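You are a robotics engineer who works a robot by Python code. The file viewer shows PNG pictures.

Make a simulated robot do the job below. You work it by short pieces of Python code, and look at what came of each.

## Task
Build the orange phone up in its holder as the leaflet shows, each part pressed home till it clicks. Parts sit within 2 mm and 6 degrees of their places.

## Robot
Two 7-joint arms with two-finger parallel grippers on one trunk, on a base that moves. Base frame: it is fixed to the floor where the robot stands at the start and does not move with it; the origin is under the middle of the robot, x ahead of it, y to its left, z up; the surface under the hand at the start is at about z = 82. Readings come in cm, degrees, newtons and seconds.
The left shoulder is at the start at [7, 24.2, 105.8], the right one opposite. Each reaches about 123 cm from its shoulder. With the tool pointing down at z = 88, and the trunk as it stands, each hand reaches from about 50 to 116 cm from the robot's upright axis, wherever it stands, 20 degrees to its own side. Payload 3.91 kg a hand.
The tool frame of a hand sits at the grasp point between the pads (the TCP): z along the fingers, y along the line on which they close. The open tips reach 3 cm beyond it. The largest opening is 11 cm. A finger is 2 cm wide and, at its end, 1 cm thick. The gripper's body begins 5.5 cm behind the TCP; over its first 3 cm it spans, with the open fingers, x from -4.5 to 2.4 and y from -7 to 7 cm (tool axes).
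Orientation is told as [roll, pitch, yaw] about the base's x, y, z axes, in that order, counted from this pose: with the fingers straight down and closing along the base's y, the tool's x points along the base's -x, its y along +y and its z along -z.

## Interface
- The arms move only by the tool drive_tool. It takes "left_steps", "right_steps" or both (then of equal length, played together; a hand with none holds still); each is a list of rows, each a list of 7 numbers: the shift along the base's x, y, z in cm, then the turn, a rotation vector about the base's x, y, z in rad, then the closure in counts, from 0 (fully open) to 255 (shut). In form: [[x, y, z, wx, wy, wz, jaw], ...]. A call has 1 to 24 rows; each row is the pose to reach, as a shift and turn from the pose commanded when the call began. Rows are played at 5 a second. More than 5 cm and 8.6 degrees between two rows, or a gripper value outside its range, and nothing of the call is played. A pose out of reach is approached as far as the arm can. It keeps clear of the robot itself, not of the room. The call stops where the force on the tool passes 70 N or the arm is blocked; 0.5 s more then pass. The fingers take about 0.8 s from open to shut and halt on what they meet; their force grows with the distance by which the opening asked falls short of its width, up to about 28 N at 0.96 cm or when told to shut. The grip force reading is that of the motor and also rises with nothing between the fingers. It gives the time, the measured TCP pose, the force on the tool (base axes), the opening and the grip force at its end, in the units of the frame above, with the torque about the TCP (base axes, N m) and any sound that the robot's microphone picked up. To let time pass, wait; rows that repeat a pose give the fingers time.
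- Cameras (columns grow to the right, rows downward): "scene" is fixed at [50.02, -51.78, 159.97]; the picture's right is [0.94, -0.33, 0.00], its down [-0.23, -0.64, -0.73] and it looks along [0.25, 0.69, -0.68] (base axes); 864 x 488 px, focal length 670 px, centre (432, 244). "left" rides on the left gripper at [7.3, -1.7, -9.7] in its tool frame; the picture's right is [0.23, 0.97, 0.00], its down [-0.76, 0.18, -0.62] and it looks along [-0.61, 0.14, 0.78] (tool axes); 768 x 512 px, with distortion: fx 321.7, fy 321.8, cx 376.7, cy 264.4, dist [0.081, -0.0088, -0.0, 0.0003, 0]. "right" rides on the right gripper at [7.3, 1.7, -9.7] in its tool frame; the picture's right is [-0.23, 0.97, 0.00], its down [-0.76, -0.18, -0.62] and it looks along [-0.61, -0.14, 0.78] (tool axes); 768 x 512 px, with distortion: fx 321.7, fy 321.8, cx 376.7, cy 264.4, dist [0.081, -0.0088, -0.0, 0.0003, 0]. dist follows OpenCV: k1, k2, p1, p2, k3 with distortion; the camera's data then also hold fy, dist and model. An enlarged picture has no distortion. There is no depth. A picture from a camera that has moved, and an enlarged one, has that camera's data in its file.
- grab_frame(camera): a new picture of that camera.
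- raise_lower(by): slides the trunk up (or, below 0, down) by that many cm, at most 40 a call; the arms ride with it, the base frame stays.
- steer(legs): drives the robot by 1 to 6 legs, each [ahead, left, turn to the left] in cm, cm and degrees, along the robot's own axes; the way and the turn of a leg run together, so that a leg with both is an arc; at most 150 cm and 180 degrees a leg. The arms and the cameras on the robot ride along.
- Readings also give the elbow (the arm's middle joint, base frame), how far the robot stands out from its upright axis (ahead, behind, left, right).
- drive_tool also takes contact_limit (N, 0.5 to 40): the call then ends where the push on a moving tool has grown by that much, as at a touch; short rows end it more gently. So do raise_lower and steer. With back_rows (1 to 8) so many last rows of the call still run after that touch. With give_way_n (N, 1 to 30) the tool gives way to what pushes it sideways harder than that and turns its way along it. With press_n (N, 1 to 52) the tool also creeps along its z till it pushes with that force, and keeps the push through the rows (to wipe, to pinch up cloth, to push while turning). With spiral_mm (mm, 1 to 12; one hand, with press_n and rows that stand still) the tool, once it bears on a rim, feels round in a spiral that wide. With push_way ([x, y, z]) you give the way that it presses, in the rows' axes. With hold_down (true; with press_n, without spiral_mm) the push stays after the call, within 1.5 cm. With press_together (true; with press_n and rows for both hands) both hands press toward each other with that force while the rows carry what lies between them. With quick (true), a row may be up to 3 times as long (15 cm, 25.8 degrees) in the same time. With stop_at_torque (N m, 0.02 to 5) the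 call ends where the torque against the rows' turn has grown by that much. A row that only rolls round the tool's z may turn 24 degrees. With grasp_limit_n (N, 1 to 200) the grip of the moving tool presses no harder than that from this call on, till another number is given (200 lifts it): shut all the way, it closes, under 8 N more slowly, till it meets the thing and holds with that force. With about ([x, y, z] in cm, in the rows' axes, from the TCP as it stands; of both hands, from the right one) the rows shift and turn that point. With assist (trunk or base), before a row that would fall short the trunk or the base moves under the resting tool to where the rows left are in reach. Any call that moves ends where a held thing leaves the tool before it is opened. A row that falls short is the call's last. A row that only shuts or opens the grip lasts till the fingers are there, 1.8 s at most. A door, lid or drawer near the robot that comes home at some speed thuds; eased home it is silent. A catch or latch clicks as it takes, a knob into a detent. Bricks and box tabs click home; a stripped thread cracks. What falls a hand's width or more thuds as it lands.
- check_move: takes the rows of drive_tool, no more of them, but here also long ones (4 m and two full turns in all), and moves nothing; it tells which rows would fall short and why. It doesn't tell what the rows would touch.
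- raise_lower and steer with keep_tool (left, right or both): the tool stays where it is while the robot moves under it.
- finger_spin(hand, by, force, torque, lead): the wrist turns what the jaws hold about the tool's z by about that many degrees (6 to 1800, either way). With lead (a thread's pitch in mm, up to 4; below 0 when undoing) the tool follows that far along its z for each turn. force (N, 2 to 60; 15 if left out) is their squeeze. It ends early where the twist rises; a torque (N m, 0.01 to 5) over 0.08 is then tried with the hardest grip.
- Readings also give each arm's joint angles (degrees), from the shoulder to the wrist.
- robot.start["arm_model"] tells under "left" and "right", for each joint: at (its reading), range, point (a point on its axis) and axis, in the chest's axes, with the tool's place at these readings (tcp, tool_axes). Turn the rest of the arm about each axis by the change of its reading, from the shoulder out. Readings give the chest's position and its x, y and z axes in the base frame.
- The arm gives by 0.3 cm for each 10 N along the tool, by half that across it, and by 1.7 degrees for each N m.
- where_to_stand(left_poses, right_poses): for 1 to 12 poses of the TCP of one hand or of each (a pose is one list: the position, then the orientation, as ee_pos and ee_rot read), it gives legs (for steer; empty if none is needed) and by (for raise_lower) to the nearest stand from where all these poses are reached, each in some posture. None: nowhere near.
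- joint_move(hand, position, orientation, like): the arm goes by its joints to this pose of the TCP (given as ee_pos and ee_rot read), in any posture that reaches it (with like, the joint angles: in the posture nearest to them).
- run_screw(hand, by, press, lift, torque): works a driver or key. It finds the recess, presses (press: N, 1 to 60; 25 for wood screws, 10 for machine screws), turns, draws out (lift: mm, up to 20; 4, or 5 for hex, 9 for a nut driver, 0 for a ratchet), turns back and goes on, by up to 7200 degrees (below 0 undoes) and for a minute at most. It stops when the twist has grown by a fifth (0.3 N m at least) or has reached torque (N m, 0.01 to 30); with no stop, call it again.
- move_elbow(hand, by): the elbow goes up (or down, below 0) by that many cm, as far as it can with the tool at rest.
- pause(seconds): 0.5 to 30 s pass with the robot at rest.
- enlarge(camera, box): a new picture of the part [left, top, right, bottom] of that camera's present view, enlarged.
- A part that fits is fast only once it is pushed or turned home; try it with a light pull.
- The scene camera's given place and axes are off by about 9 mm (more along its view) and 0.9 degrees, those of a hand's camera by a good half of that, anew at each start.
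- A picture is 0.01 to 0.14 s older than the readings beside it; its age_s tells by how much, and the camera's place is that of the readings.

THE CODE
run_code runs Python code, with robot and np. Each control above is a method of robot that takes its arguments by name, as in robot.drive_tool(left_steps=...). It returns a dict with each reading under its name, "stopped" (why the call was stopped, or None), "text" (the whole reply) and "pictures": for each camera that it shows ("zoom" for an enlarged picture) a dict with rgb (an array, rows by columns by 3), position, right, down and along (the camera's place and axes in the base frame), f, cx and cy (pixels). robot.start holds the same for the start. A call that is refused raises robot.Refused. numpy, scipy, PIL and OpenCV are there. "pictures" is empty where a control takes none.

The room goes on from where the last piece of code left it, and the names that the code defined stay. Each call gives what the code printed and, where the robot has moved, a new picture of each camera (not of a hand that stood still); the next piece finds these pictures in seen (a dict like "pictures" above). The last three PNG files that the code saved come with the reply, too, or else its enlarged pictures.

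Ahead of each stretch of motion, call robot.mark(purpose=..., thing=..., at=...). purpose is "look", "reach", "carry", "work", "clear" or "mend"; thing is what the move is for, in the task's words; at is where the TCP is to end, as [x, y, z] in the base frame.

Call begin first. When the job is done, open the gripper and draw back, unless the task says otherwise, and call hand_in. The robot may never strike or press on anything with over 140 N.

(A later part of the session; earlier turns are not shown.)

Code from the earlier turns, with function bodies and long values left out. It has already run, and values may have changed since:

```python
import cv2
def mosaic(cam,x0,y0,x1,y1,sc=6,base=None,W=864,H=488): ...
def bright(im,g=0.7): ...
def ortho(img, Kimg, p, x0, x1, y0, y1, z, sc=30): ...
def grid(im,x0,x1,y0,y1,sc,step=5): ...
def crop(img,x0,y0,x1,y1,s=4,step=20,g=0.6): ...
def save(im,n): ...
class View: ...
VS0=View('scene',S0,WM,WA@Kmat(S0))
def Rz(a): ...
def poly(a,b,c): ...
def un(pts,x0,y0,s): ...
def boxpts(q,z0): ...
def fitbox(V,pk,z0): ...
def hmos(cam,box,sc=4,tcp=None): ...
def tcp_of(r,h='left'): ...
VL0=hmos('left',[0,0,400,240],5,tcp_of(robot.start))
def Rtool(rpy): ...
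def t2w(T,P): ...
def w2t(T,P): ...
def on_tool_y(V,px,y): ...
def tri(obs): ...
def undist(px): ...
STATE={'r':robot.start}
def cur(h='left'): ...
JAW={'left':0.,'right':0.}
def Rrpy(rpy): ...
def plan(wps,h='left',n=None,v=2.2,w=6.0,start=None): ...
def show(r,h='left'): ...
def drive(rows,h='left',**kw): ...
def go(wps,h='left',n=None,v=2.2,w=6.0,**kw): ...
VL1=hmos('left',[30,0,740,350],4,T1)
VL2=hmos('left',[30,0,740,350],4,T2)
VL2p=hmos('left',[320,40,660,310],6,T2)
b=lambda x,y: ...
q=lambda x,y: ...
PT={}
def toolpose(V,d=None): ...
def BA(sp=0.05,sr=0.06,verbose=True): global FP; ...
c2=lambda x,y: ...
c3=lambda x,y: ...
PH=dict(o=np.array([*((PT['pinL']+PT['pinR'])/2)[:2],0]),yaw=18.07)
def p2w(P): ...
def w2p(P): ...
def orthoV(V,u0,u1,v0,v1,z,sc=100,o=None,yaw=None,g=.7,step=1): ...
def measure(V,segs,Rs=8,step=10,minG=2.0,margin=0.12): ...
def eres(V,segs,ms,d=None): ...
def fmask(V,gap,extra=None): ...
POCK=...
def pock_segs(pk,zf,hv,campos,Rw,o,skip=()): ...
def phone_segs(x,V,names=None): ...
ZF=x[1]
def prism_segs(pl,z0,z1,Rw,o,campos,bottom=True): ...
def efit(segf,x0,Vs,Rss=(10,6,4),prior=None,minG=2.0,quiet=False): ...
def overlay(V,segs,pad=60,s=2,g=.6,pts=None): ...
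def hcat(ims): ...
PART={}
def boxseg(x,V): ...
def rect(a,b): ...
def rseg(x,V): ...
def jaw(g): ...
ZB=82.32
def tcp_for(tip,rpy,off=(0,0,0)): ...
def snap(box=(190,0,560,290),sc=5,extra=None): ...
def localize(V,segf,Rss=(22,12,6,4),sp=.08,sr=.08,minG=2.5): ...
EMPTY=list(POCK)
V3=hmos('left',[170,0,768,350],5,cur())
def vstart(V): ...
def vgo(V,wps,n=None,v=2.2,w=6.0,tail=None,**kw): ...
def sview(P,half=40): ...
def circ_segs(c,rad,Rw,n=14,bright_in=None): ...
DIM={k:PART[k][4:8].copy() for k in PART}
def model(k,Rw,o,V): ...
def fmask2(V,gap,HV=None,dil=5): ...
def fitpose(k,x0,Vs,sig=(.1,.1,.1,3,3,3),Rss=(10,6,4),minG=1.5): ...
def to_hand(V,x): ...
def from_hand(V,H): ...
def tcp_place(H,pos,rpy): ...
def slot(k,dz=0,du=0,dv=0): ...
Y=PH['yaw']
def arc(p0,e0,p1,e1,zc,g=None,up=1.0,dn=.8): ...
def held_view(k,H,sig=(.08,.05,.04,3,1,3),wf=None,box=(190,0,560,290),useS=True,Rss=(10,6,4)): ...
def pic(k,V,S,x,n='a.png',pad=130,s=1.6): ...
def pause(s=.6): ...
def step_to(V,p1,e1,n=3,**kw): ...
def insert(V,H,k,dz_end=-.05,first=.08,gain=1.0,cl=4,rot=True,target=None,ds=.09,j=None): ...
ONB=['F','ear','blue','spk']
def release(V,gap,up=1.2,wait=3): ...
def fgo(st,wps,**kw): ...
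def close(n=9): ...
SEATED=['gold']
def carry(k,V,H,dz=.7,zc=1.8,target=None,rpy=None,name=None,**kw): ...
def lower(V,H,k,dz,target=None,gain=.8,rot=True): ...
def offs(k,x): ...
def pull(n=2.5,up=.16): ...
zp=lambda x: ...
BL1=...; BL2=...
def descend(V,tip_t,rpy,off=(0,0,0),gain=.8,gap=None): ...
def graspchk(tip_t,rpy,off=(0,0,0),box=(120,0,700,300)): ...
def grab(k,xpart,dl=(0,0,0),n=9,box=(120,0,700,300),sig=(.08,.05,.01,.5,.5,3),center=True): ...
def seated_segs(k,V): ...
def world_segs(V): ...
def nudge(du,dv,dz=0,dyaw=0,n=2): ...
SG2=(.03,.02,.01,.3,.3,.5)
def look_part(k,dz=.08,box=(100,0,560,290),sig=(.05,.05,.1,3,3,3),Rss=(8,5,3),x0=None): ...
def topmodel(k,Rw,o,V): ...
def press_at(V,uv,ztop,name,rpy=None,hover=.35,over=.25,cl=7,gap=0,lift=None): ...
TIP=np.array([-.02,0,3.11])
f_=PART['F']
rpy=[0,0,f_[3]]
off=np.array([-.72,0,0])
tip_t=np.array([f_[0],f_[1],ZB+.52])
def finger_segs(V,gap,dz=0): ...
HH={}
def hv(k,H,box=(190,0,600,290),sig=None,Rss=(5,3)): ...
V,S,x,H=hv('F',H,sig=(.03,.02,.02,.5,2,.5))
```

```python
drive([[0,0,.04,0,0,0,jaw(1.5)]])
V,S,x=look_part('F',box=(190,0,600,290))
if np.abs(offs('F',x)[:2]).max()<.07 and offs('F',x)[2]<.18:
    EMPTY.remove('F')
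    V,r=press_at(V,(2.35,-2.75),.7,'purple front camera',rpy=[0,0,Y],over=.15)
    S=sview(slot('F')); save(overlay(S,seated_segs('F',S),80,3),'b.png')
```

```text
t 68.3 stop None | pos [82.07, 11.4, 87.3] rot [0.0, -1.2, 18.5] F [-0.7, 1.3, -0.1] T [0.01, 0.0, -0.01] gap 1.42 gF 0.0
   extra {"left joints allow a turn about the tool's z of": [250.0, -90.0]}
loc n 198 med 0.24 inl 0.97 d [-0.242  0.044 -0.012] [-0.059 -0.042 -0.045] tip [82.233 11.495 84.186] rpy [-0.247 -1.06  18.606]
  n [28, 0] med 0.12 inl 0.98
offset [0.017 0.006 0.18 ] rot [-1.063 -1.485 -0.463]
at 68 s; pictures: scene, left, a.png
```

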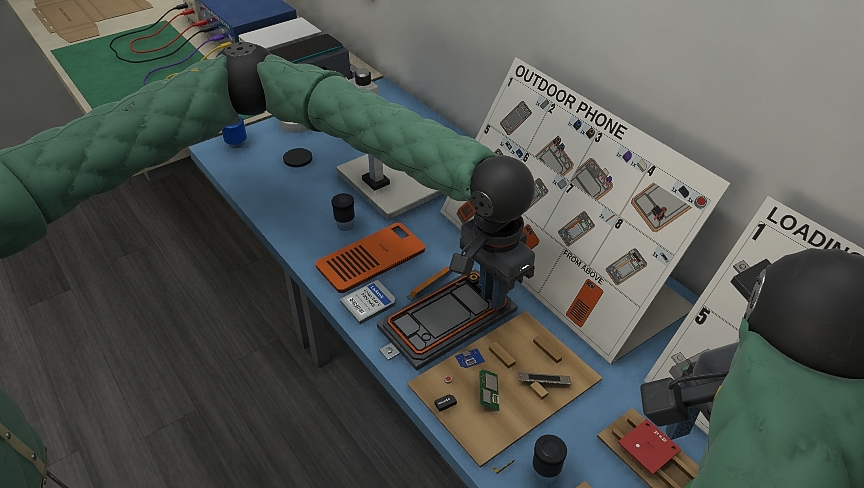

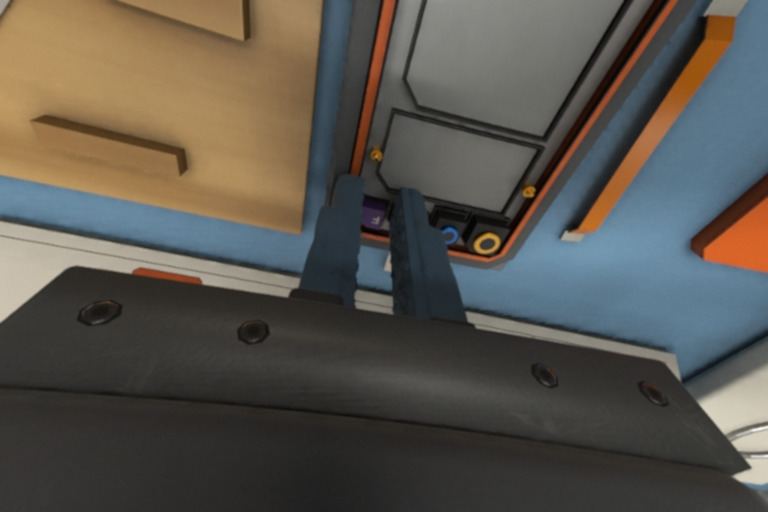

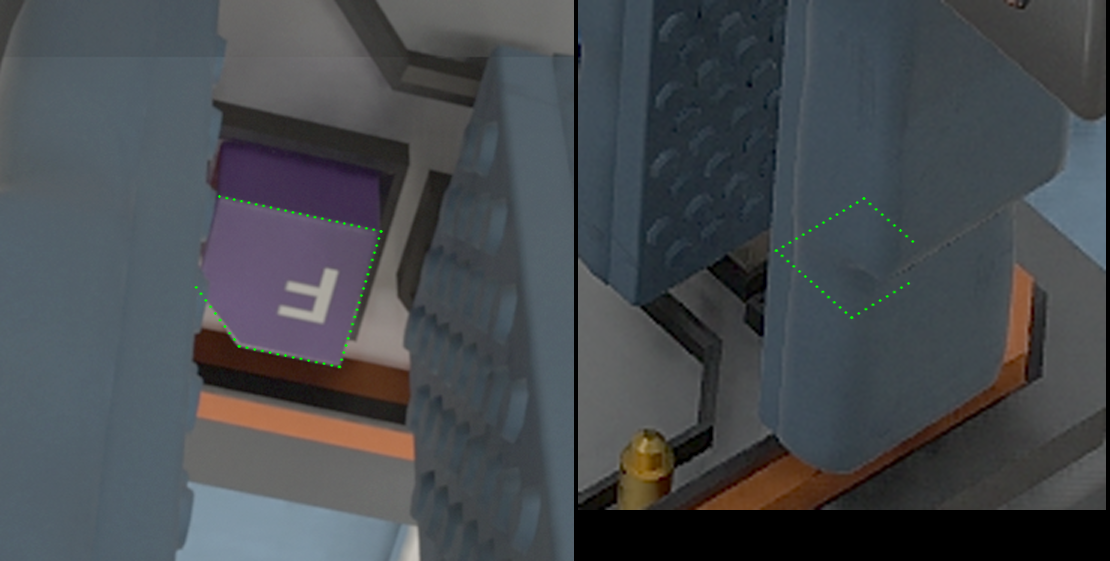

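```python
EMPTY.remove('F')
V,r=press_at(V,(2.4,-2.75),.7,'purple front camera',rpy=[0,0,Y],over=.17)
S=sview(slot('F')); save(overlay(S,seated_segs('F',S),80,2),'b.png')
# motor: measure from earlier views
c=VS0.onz(b(279,432),82.75)[0]
def red(Vv):
    W_=View.__new__(View); W_.__dict__.update({k:v for k,v in Vv.__dict__.items() if k!='fl'}); g_=Vv.img[...,1]; W_.img=np.dstack([g_]*3); return W_
xm=efit(lambda x,V:circ_segs(x[:3],x[3],np.eye(3),n=12,bright_in=-1),[*c,.38],[red(VS0),red(VL0),red(V3)],(16,8,4)); print('motor red disc',xm,xm[2]-ZB)
xo=efit(lambda x,V:circ_segs(np.array([xm[0],xm[1],xm[2]-.01]),x[0],np.eye(3),n=14),[.5],[VS0,V3],(4,3)); print(xo)
def ring_segs(x,V):
    out=[]; cp=V.pose()[1]; n=12; a=np.radians(x[3])-np.arange(n+1)*2*np.pi/n; W=p2w(np.c_[x[0]+x[2]/np.cos(np.pi/n)*np.cos(a),x[1]+x[2]/np.cos(np.pi/n)*np.sin(a),0*a])
    for i in range(n):
        P0,P1=W[i].copy(),W[i+1].copy(); t=P1-P0; nin=np.array([t[1],-t[0],0])/np.linalg.norm(t); s=(cp-P0)@nin
        P0[2]=P1[2]=ZF if s>0 else ZF+.21; out.append((P0,P1,nin))
    return out
xr=efit(ring_segs,[-10.27,-1.9,.53,0],[VS0,VL0,VL2p],(10,5,3),minG=4); print('ring',xr); XRING=xr
def spk_segs(x,V):
    sg=pock_segs([x[0],x[1],1.556,2.757,x[2]],ZF,.21,V.pose()[1],Rz(PH['yaw']),PH['o'])
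    if V is VS0: sg[2]=sg[3]=None
    if V is VL0: sg[3]=None
    return sg
xs=efit(spk_segs,[-11.8,-2.047,.515],[VS0,VL0,VL2p],(8,4,3),minG=4); print(xs)
save(hcat([overlay(V_,spk_segs(xs,V_)+ring_segs(xr,V_),40,1.5) for V_ in (VS0,VL0,VL2p)]),'a.png')
save(hcat([overlay(V_,circ_segs(xm[:3],xm[3],np.eye(3))+circ_segs(np.array([xm[0],xm[1],ZB]),.5,np.eye(3)),40,3) for V_ in (VS0,VL0,V3)]),'c.png')
```

```text
t 69.4 stop None | pos [82.57, 11.64, 87.69] rot [0.4, 0.1, 17.7] F [0.1, -0.1, -0.1] T [0.01, 0.0, 0.02] gap 0.0 gF 1.3
   extra {"left joints allow a turn about the tool's z of": [240.0, -90.0]}
loc n 265 med 0.37 inl 0.92 d [-0.303  0.079  0.129] [-0.016  0.117 -0.032] tip [82.636 11.736 84.524] rpy [ 0.242  0.245 17.716]
tip in phone [ 2.443 -2.737  1.071]
t 70.9 stop None | pos [82.52, 11.69, 87.37] rot [0.4, 0.1, 17.7] F [-0.2, 0.9, 4.3] T [0.05, 0.0, -0.01] gap 0.0 gF 1.8
   extra {"left joints allow a turn about the tool's z of": [240.0, -90.0], 'heard': 'snap'}
   !! heard: snap
loc n 263 med 0.33 inl 0.94 d [-0.301  0.023  0.131] [ 0.087  0.059 -0.041] tip [82.584 11.745 84.155] rpy [ 0.219  0.159 17.778]
tip in phone [ 2.396 -2.712  0.703]
  n [24, 22, 27] med 0.55 inl 0.84
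motor red disc [71.077  0.905 82.808  0.397] 0.487701516211132
  n [25, 34] med 0.45 inl 0.8
[0.519]
  n [23, 24, 31] med 0.42 inl 0.87
ring [-10.201  -1.999   0.557   0.202]
  n [14, 22, 65] med 0.33 inl 0.91
[-11.803  -2.047   0.517]
at 71 s; pictures: scene, left, b.png, a.png, c.png
```

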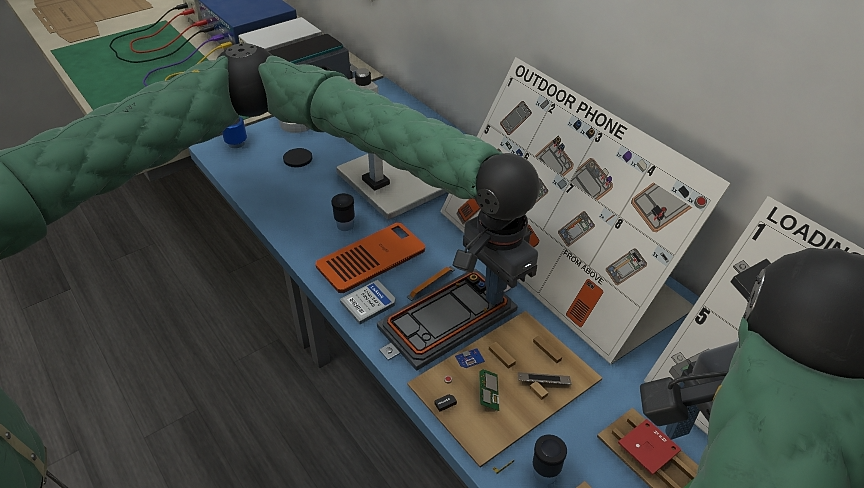

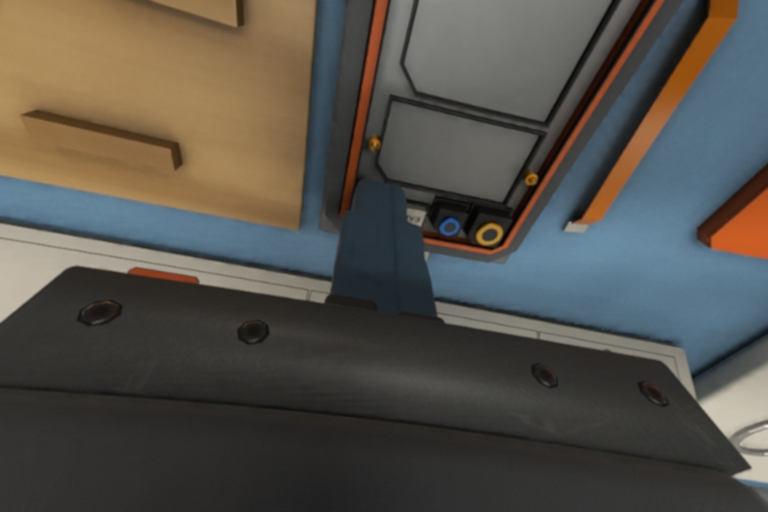

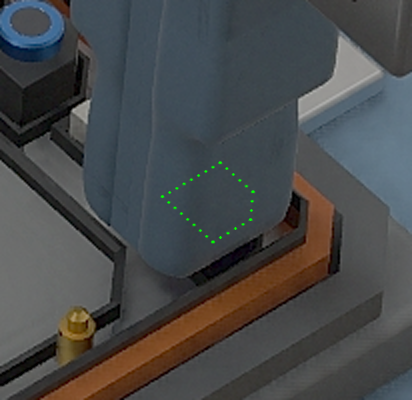

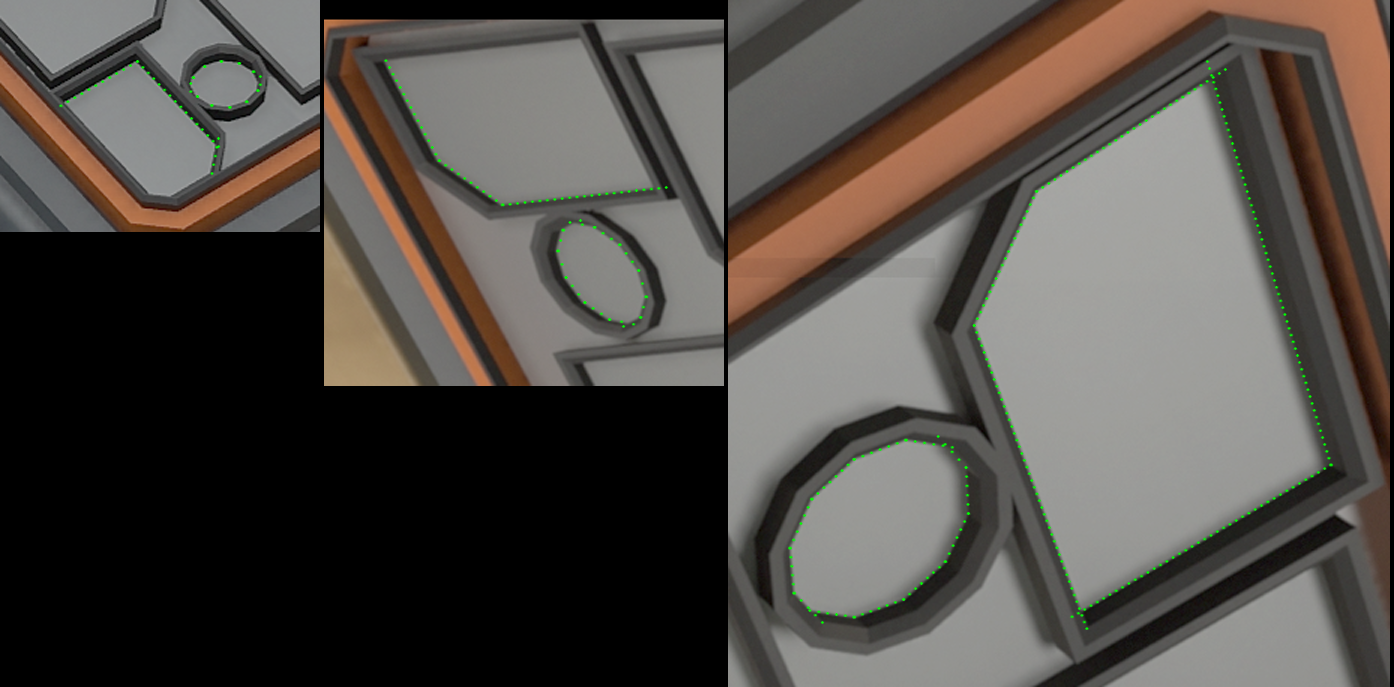

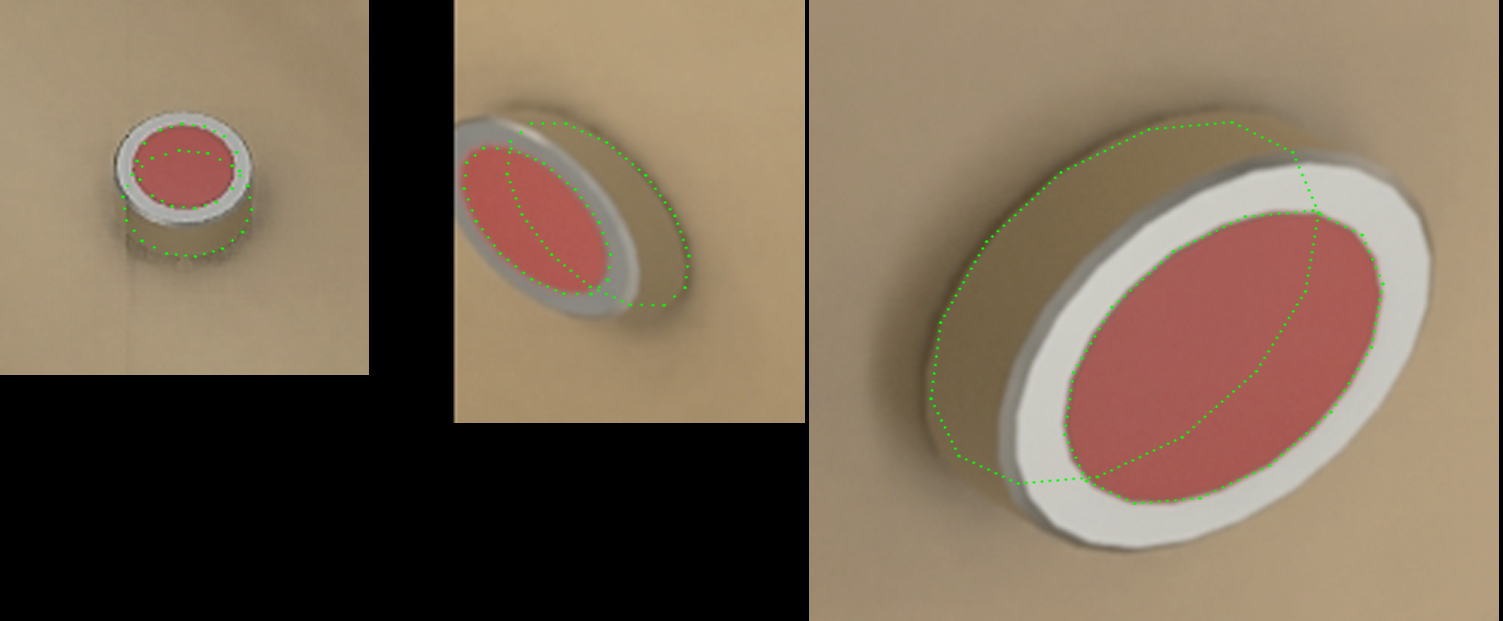

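```python
SEATED.append('F'); POCK['spk']=np.array([xs[0],xs[1],1.556,2.757,.515])
# blue board as a landmark
cen=(PT['B']+PT['C'])/2; dv=PT['A']-PT['C']; yaw=np.degrees(np.arctan2(dv[1],dv[0]))-90
def subseg(x,V): return prism_segs(poly(*x[4:7]),0,x[7],Rz(x[3]),x[:3],V.pose()[1],bottom=False)
PART['sub']=efit(subseg,[cen[0],cen[1],ZB,yaw,2.6,3.6,.6,.11],[VS0,VL0,VL1,VL2,V3],(6,3),prior=zp); print(PART['sub'])
MOT=np.array([xm[0],xm[1],ZB]); POCK['motor']=np.array([XRING[0],XRING[1],1.1,1.1,.3]); DIM['motor']=np.array([1.06,1.06,.3,.48])
_model0=model
def model(k,Rw,o,V):
    if k=='motor': return circ_segs(o+Rw@[0,0,.49],.392,Rw,n=18,bright_in=-1)
    return _model0(k,Rw,o,V)
FL={'ring':True,'sub':True,'motor':True}
def world_segs(V):
    sg=rseg(BL1,V)+rseg(BL2,V)
    for k in ONB: sg+=boxseg(PART[k],V)
    for k in EMPTY: sg+=pock_segs(POCK[k],ZF,.21,V.pose()[1],Rz(PH['yaw']),PH['o'])
    for k in SEATED: sg+=seated_segs(k,V)
    if FL['ring']: sg+=ring_segs(XRING,V)
    if FL['sub']: sg+=subseg(PART['sub'],V)
    if FL['motor']: sg+=model('motor',np.eye(3),MOT,V)
    for f in EXTRA.values(): sg+=f(V)
    return sg
EXTRA={}
def cmd_start(V):
    p0,e0=vstart(V); F=np.array(STATE['r']['left_wrist_force']); 
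    return (p0-[0,0,F[2]*.035] if F[2]>2 else p0),e0
rpy=[0,0,-20]; tip_t=MOT+[0,0,.29]
robot.mark(purpose='reach',thing='red vibration motor',at=tcp_for(tip_t,rpy).tolist())
st=cmd_start(V); p1=tcp_for(MOT+[0,0,1.05],rpy)
w_=arc(*st,p1,rpy,st[0][2]+2.2,up=1.1); w_[3]=(w_[3][0],w_[3][1],1.8)
fgo(st,w_,v=1.8)
V=snap((60,0,700,300)); sg=localize(V,world_segs); V8=V
save(cv2.resize(overlay(V,sg+finger_segs(V,V.gap),900,1),None,fx=.55,fy=.55,interpolation=cv2.INTER_AREA),'a.png')
S=sview(slot('ear')); save(overlay(S,sum([seated_segs(k,S) for k in SEATED],[]),40,3),'b.png')
```

```text
n [39, 53, 45, 62, 51] med 0.26 inl 0.83
[ 75.372   3.487  82.32  -85.945   2.612   3.608   0.605   0.134]
t 73.6 stop None | pos [71.0, 0.87, 86.54] rot [0.2, 0.1, -20.0] F [-0.1, 0.3, -1.1] T [0.02, -0.02, -0.01] gap 1.6 gF 0.1
   extra {"left joints allow a turn about the tool's z of": [220.0, -110.0]}
loc n 266 med 0.88 inl 0.71 d [ 0.302 -0.008 -0.179] [ 0.014 -0.035 -0.073] tip [71.087  0.85  83.327] rpy [  0.287   0.142 -20.107]
at 74 s; pictures: scene, left, a.png, b.png
```

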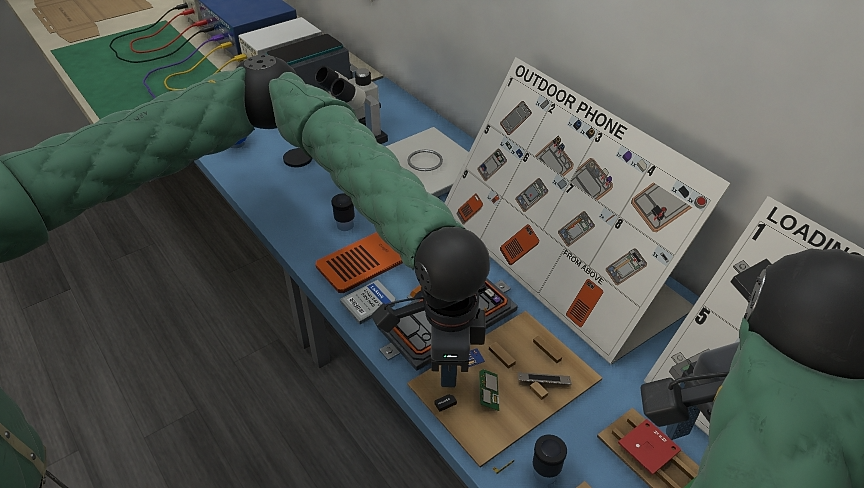

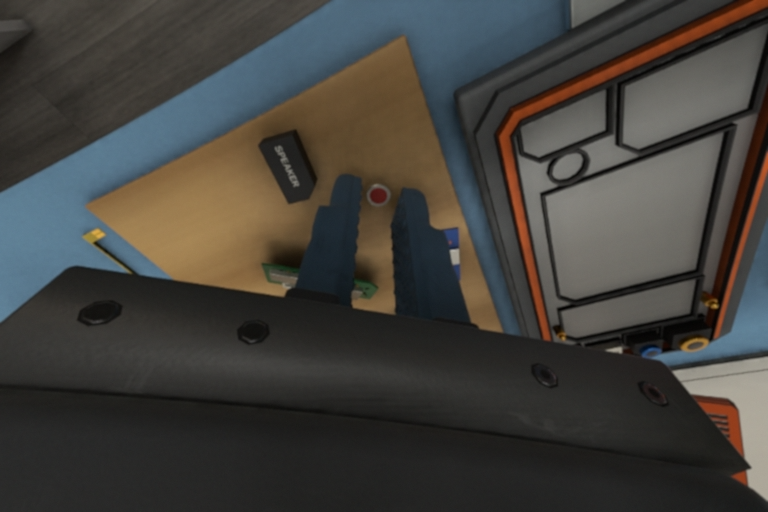

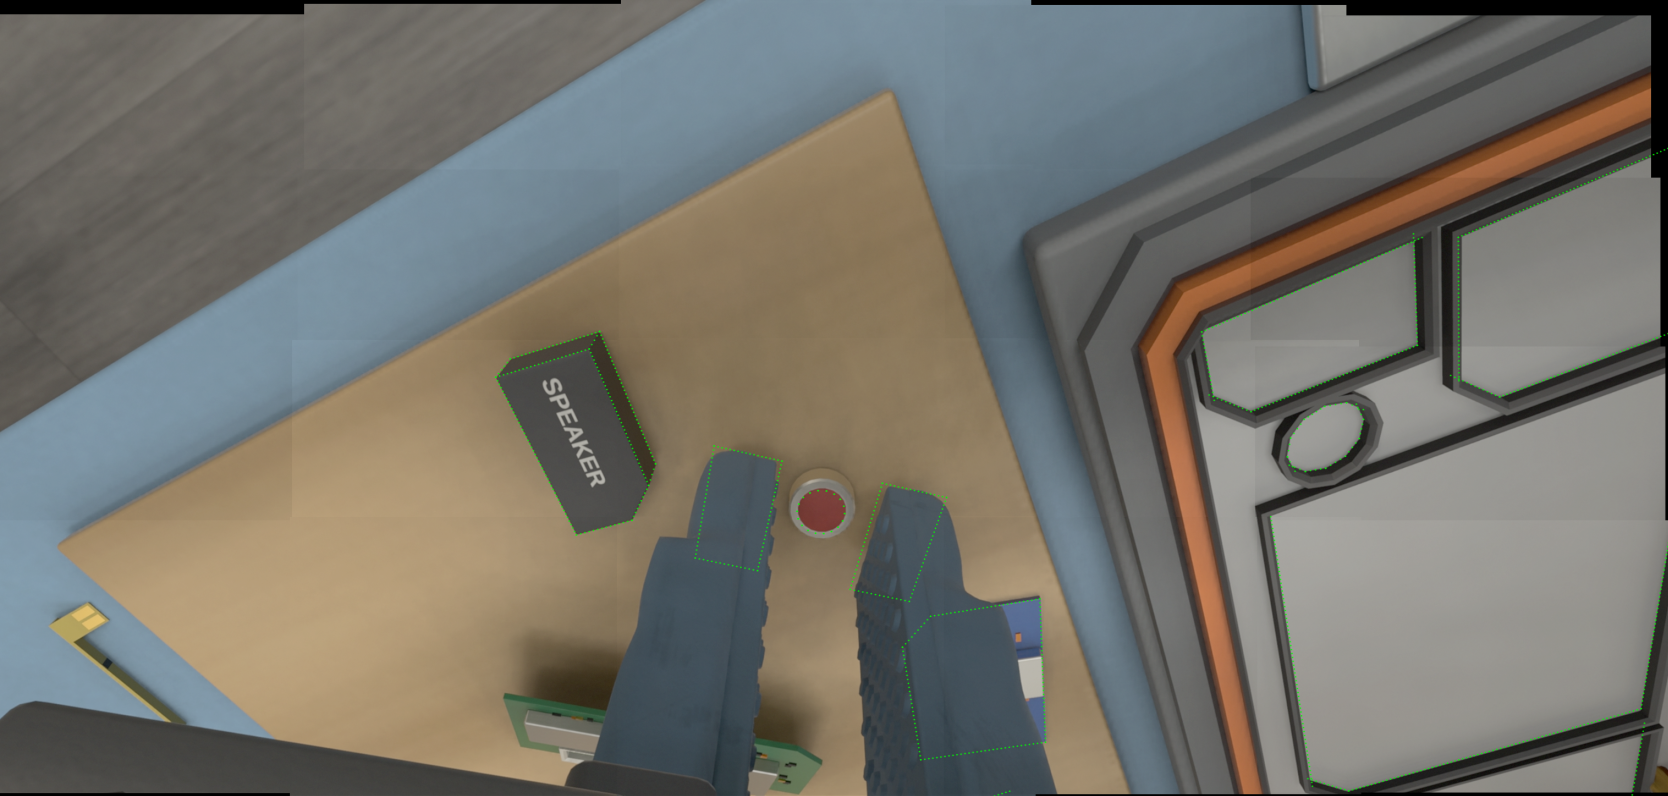

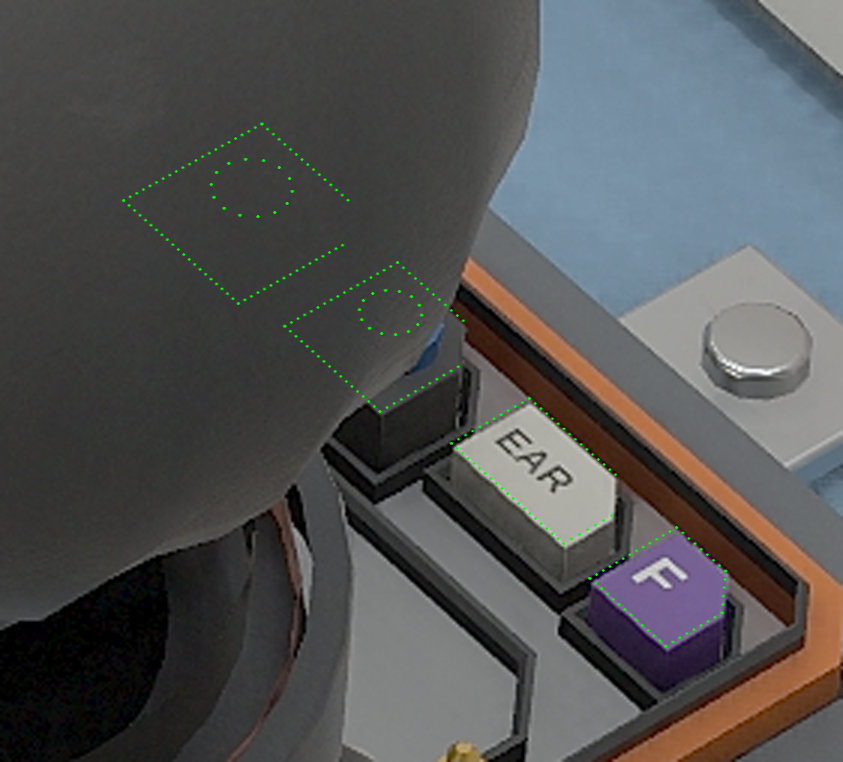

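```python
descend(V,tip_t-[.02,0,.04],[.1,0,-20]); V,err=graspchk(tip_t,rpy,box=(150,0,700,300))
print('tip over board',V.tip[2]-ZB)
if .2<V.tip[2]-ZB<.37:
    V,S,x,H=grab('motor',[*MOT,0,0,Y+40],box=(150,0,700,300),sig=(.08,.05,.005,.1,.1,.1)); print('tips above part bottom',H[0][2]-TIP[2]); pic('motor',V,S,x,s=1.5)
else: save(overlay(V,model('motor',np.eye(3),MOT,V),130,1.5),'a.png')
```

```text
t 74.7 stop None | pos [71.05, 0.8, 85.74] rot [0.1, 0.0, -19.9] F [0.6, 0.2, 0.2] T [-0.03, -0.01, 0.01] gap 1.6 gF 0.2
   extra {"left joints allow a turn about the tool's z of": [220.0, -110.0]}
loc n 238 med 0.62 inl 0.75 d [-0.057  0.009 -0.339] [-0.139  0.11  -0.067] tip [70.969  0.833 82.481] rpy [  0.064   0.029 -20.166]
err [-0.076 -0.105 -0.129]
tip over board 0.16073191649739726
at 75 s; pictures: scene, left, a.png
```

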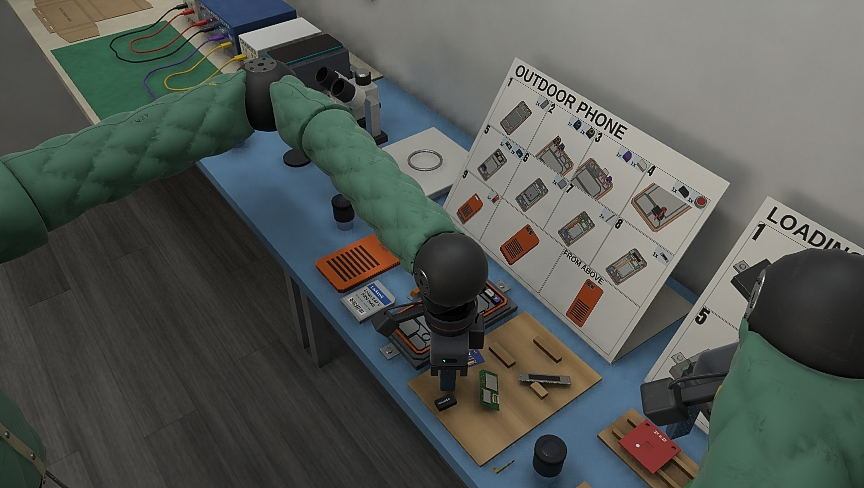

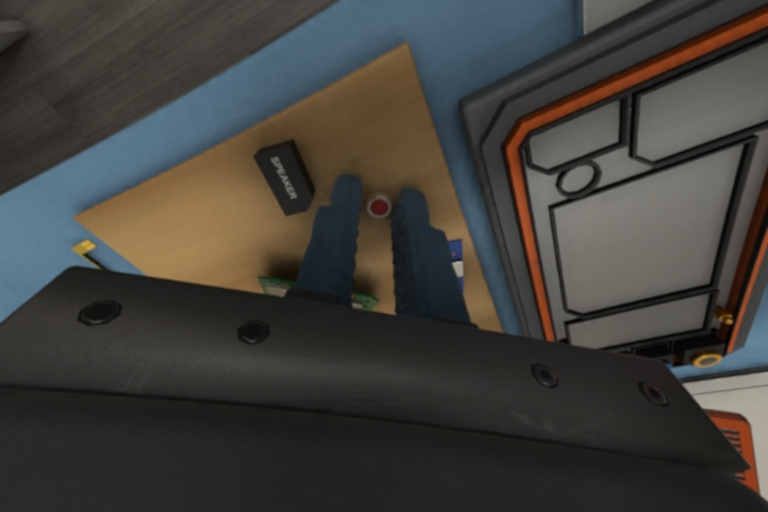

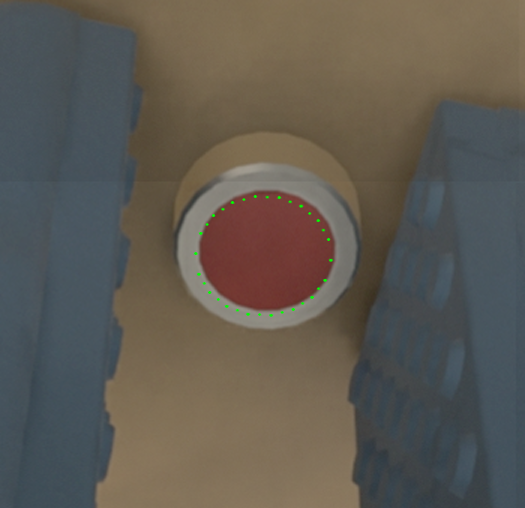

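```python
xm=efit(lambda x,V:circ_segs(x[:3],x[3],np.eye(3),n=14,bright_in=-1),xm,[red(VS0),red(V8),red(V),red(V3)],(8,4)); print('motor red disc',xm,xm[2]-ZB)
MOT=np.array([xm[0],xm[1],ZB])
dl=(.06,.05,.11)
drive([[*dl,0,0,0,JAW['left']],[*dl,0,0,0,255.]],grasp_limit_n=9)
FL['motor']=False
V=snap((150,0,700,300)); localize(V,world_segs); H=to_hand(V,np.array([*MOT,0,0,Y+40])); H[0][1]=0
V,S,x,H=held_view('motor',H,sig=(.08,.05,.002,.05,.05,.05),box=(150,0,700,300),useS=False); print('tips above part bottom',H[0][2]-TIP[2]); pic('motor',V,S,x,s=1.5)
```

```text
n [28, 28, 28, 28] med 0.29 inl 0.98
motor red disc [71.058  0.924 82.778  0.397] 0.4584386960065814
t 75.6 stop None | pos [71.14, 0.87, 85.74] rot [-0.2, -0.1, -19.9] F [0.8, 0.4, 0.5] T [-0.01, 0.04, 0.01] gap 1.0 gF 13.7
   extra {"left joints allow a turn about the tool's z of": [220.0, -110.0]}
loc n 231 med 0.52 inl 0.84 d [ 0.002 -0.042 -0.233] [-0.008 -0.009 -0.023] tip [71.055  0.908 82.63 ] rpy [ -0.223  -0.151 -20.178]
loc n 231 med 0.53 inl 0.84 d [ 0.002 -0.041 -0.233] [-0.008 -0.009 -0.022] tip [71.055  0.908 82.63 ] rpy [ -0.223  -0.15  -20.178]
  n [27] med 0.11 inl 0.94
part [71.132  0.899 82.32  -0.003 -0.001 58.089] in hand [-0.095  0.02   3.42 ] moved [-0.078  0.02   0.   ] [-0.001 -0.004  0.   ]
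offset from seat (u,v,z) [-1.657 -7.468 -1.132] yaw 40.0
tips above part bottom 0.3102129558849853
at 76 s; pictures: scene, left, a.png
```

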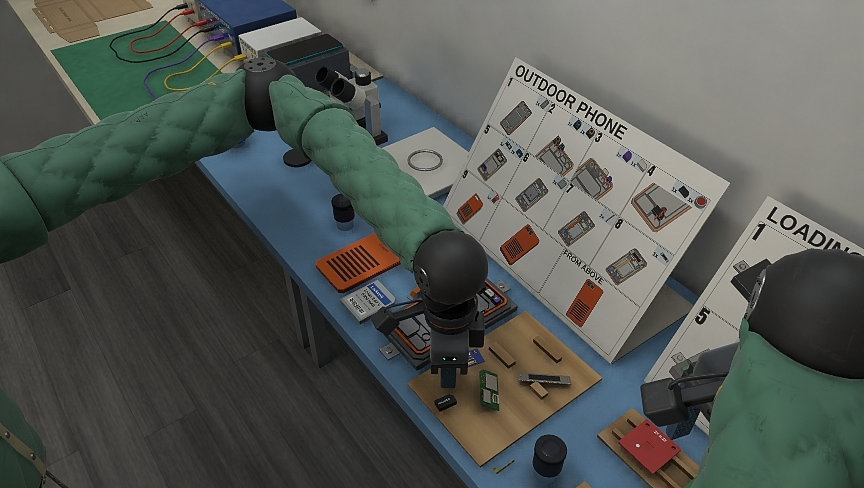

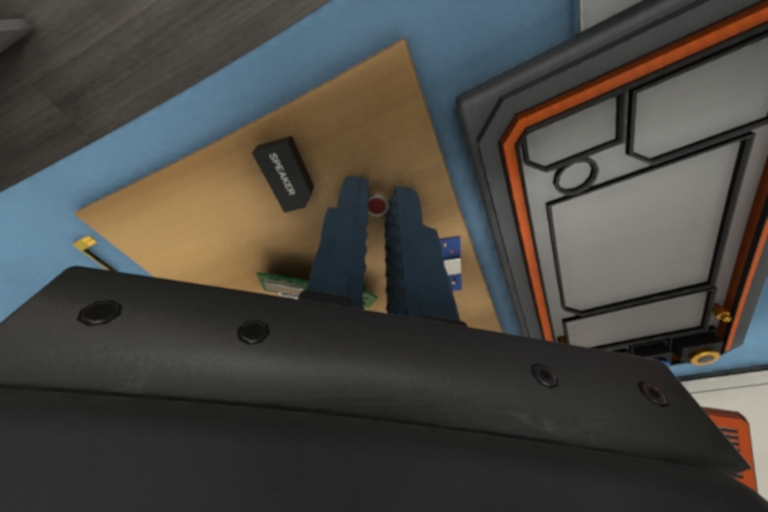

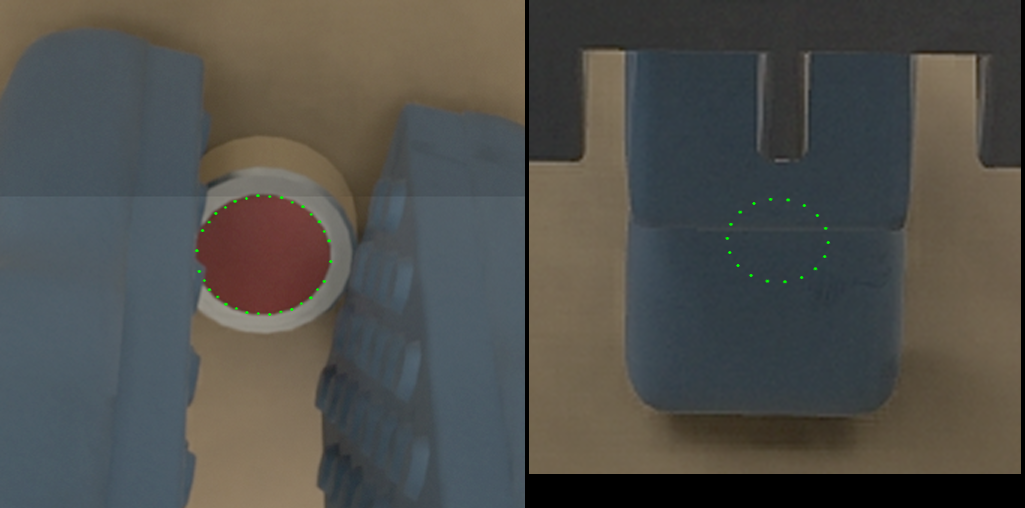

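```python
DIM['motor'][3]=.45
def model(k,Rw,o,V):
    if k=='motor': return circ_segs(o+Rw@[0,0,.46],.395,Rw,n=18,bright_in=-1)
    return _model0(k,Rw,o,V)
SM=(.05,.05,.003,.05,.05,.05)
def hv(k,H,box=(150,0,620,290),sig=None,Rss=(5,3),useS=True):
    out=held_view(k,H,sig=sig or SG2,box=box,Rss=Rss,useS=useS); HH.setdefault(k,[H]).append(out[3]); return out
H=to_hand(V,fitpose('motor',from_hand(V,H),[V],SM,(5,3)))
carry('motor',V,H,dz=.8,name='red vibration motor',zc=1.5,up=1.5)
V,S,x,H=hv('motor',H,sig=SM,useS=False)
if STATE['r']['left_finger_gap']>.85 and np.abs(offs('motor',x)[:2]).max()<.3:
    lower(V,H,'motor',.36,gain=.8,rot=False)
    V,S,x,H=hv('motor',H,sig=SM,useS=False)
save(overlay(V,model('motor',np.eye(3),x[:3],V)+ring_segs(XRING,V),150,2),'a.png')
```

```text
n [27] med 0.09 inl 0.96
[ -0.223  -0.15  -20.178] [ -0.225  -0.144 -60.178] 9 every row is in reach
t 77.7 stop None | pos [70.4, 8.63, 87.8] rot [-0.2, -0.3, -59.9] F [-0.4, -0.2, -0.2] T [0.04, -0.01, -0.01] gap 1.0 gF 13.7
   extra {"left joints allow a turn about the tool's z of": [180.0, -160.0]}
loc n 240 med 0.32 inl 0.91 d [ 0.034  0.043 -0.039] [ 0.162  0.018 -0.038] tip [70.421  8.613 84.632] rpy [ -0.351  -0.002 -59.874]
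  n [26] med 0.03 inl 1.0
part [70.481  8.541 84.322  0.11   0.151 18.394] in hand [-0.112  0.019  3.42 ] moved [-0.001 -0.002 -0.   ] [-0.001 -0.004  0.   ]
offset from seat (u,v,z) [ 0.098 -0.001  0.87 ] yaw 0.3
cmd [-0.075 -0.023 -0.51 ] 0
t 78.9 stop None | pos [70.24, 8.65, 87.26] rot [-0.3, -0.1, -59.9] F [-0.2, 0.1, -0.9] T [-0.01, 0.02, 0.03] gap 1.0 gF 14.3
   extra {"left joints allow a turn about the tool's z of": [180.0, -160.0]}
loc n 194 med 0.29 inl 0.9 d [0.123 0.064 0.041] [ 0.024 -0.013  0.016] tip [70.294  8.64  84.121] rpy [ -0.301  -0.026 -59.787]
  n [27] med 0.04 inl 0.98
part [70.355  8.568 83.811  0.092  0.095 18.48 ] in hand [-0.113  0.018  3.42 ] moved [-0. -0. -0.] [-0.001 -0.004  0.   ]
offset from seat (u,v,z) [-0.014  0.064  0.358] yaw 0.39
at 79 s; pictures: scene, left, a.png
```

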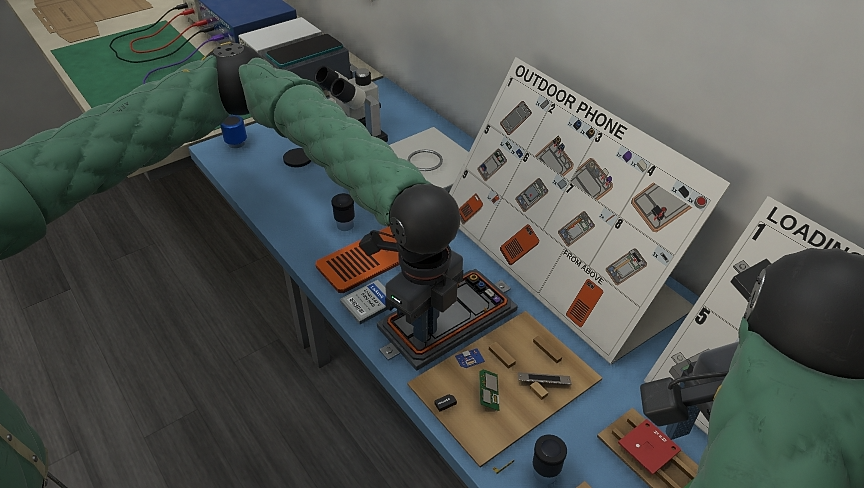

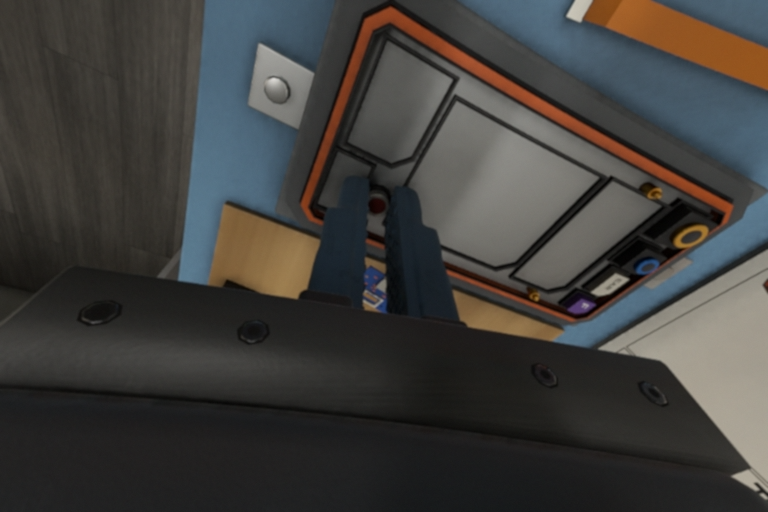

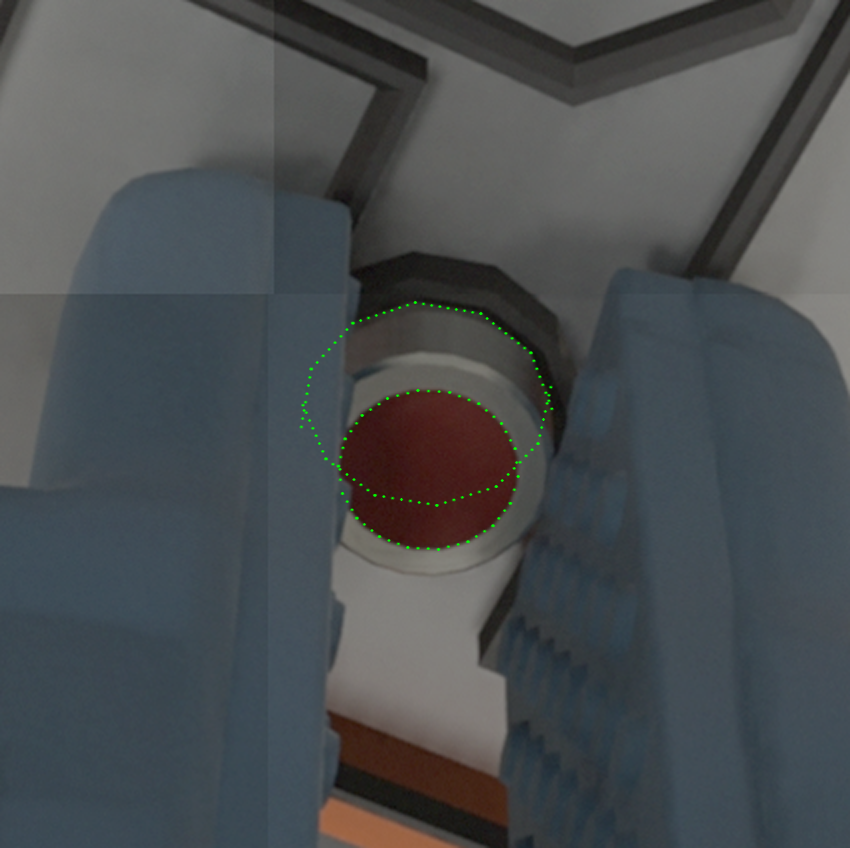

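```python
robot.mark(purpose='work',thing='red vibration motor',at=tcp_place(H,slot('motor'),[0,0,Y])[0].tolist())
r=insert(V,H,'motor',first=.04,gain=.85,dz_end=-.16,cl=7,ds=.07,rot=False)
V,S,x,H=hv('motor',H,sig=(.05,.05,.02,.05,.05,.05),useS=False,Rss=(8,4)); print(V.tip[2]-ZF)
save(overlay(V,model('motor',np.eye(3),x[:3],V)+ring_segs(XRING,V),100,2),'a.png')
```

```text
lat [ 0.028 -0.048] down -0.5182076591993655
t 81.0 stop None | pos [70.43, 8.62, 86.82] rot [-0.1, -0.1, -59.8] F [2.5, 0.8, 3.9] T [0.08, -0.11, 0.01] gap 1.0 gF 13.3
   extra {"left joints allow a turn about the tool's z of": [180.0, -160.0], 'heard': 'snap'}
   !! heard: snap
loc n 172 med 0.28 inl 0.85 d [0.023 0.089 0.088] [-0.021  0.109 -0.074] tip [70.362  8.516 83.718] rpy [ -0.202  -0.062 -59.794]
  n [27] med 0.11 inl 0.96
part [70.418  8.454 83.415  0.073 -0.011 18.473] in hand [-0.101  0.018  3.413] moved [ 0.012  0.    -0.006] [-0.001 -0.004  0.   ]
offset from seat (u,v,z) [ 0.01  -0.064 -0.037] yaw 0.38
0.26594571614172935
at 81 s; pictures: scene, left, a.png
```

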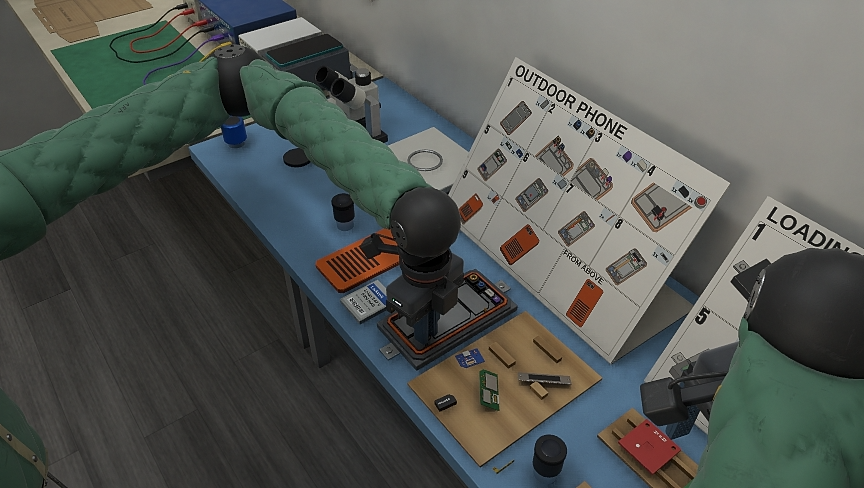

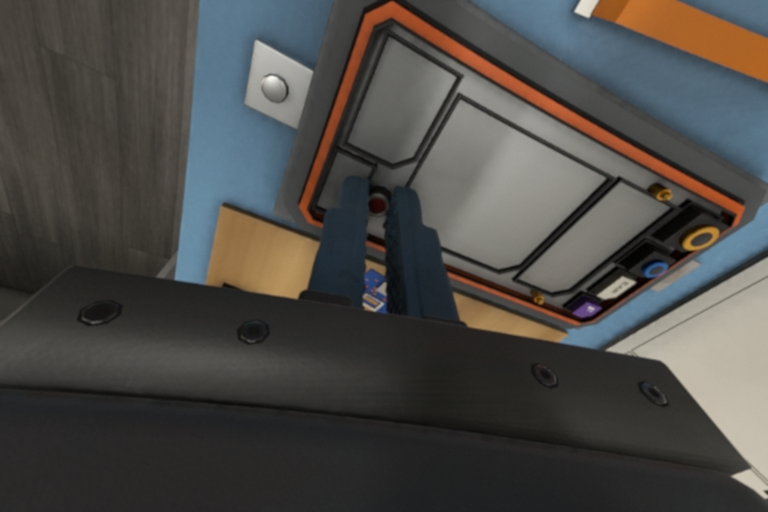

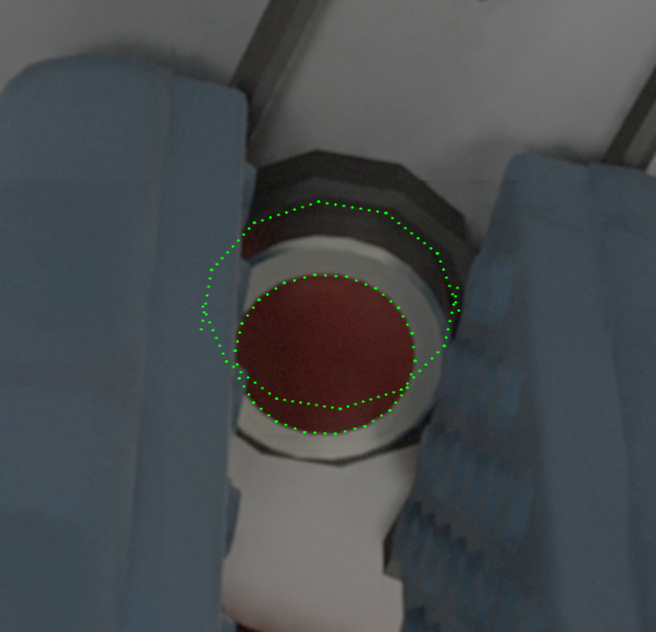

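```python
FL['ring']=False
def release(V,gap,up=1.2,lat=(0,0)):
    p0,e0=cmd_start(V); F=STATE['r']['left_wrist_force'][2]; z0=float(max(0,F-1.5)*.03)
    rows=[[0,0,z0*.5,0,0,0,jaw(gap)],[0,0,z0,0,0,0,jaw(gap)]]+[[0,0,float(z0+z),0,0,0,jaw(gap)] for z in (.02,.2*up,.6*up,up)]
    r=drive([[0,0,0,0,0,0,jaw(gap)]]+[[lat[0]*a*a,lat[1]*a*a,float(z0+a*up),0,0,0,jaw(gap)] for a in (.15,.5,1)]); return p0+[*lat,up+z0],e0
robot.mark(purpose='clear',thing='red vibration motor',at=(vstart(V)[0]+[0,0,1.2]).tolist())
st=release(V,1.6)
PART['spk']=efit(boxseg,PART['spk'],[VS0,V8],(5,3),prior=zp); s_=PART['spk']; print(s_)
rpy=[0,0,s_[3]-90]; tip_t=np.array([s_[0],s_[1],ZB+.64])
robot.mark(purpose='reach',thing='speaker',at=tcp_for(tip_t,rpy).tolist())
p1=tcp_for(tip_t+[0,0,.75],rpy)
w_=arc(*st,p1,rpy,st[0][2]+.8,up=.3); w_[3]=(w_[3][0],w_[3][1],2.3)
fgo(st,w_,v=1.8)
V=snap((100,0,740,300)); sg=localize(V,world_segs); V9=V
save(cv2.resize(overlay(V,sg+finger_segs(V,V.gap),900,1),None,fx=.55,fy=.55,interpolation=cv2.INTER_AREA),'a.png')
```

```text
t 82.8 stop None | pos [70.32, 8.5, 87.94] rot [-0.2, 0.0, -59.8] F [0.5, -0.5, 0.3] T [-0.01, 0.02, -0.02] gap 1.49 gF 0.0
   extra {"left joints allow a turn about the tool's z of": [180.0, -160.0]}
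  n [52, 92] med 0.19 inl 0.94
[69.392 -2.605 82.32  98.944  1.483  2.691  0.48   0.797]
t 85.9 stop None | pos [69.33, -2.63, 86.79] rot [0.3, -0.1, 8.8] F [0.1, 0.3, 0.4] T [0.05, -0.01, -0.03] gap 2.1 gF 0.1
   extra {"left joints allow a turn about the tool's z of": [260.0, -80.0]}
loc n 104 med 0.2 inl 0.97 d [ 0.018  0.192 -0.093] [-0.009  0.026 -0.06 ] tip [69.304 -2.619 83.585] rpy [0.283 0.104 8.824]
at 86 s; pictures: scene, left, a.png
```

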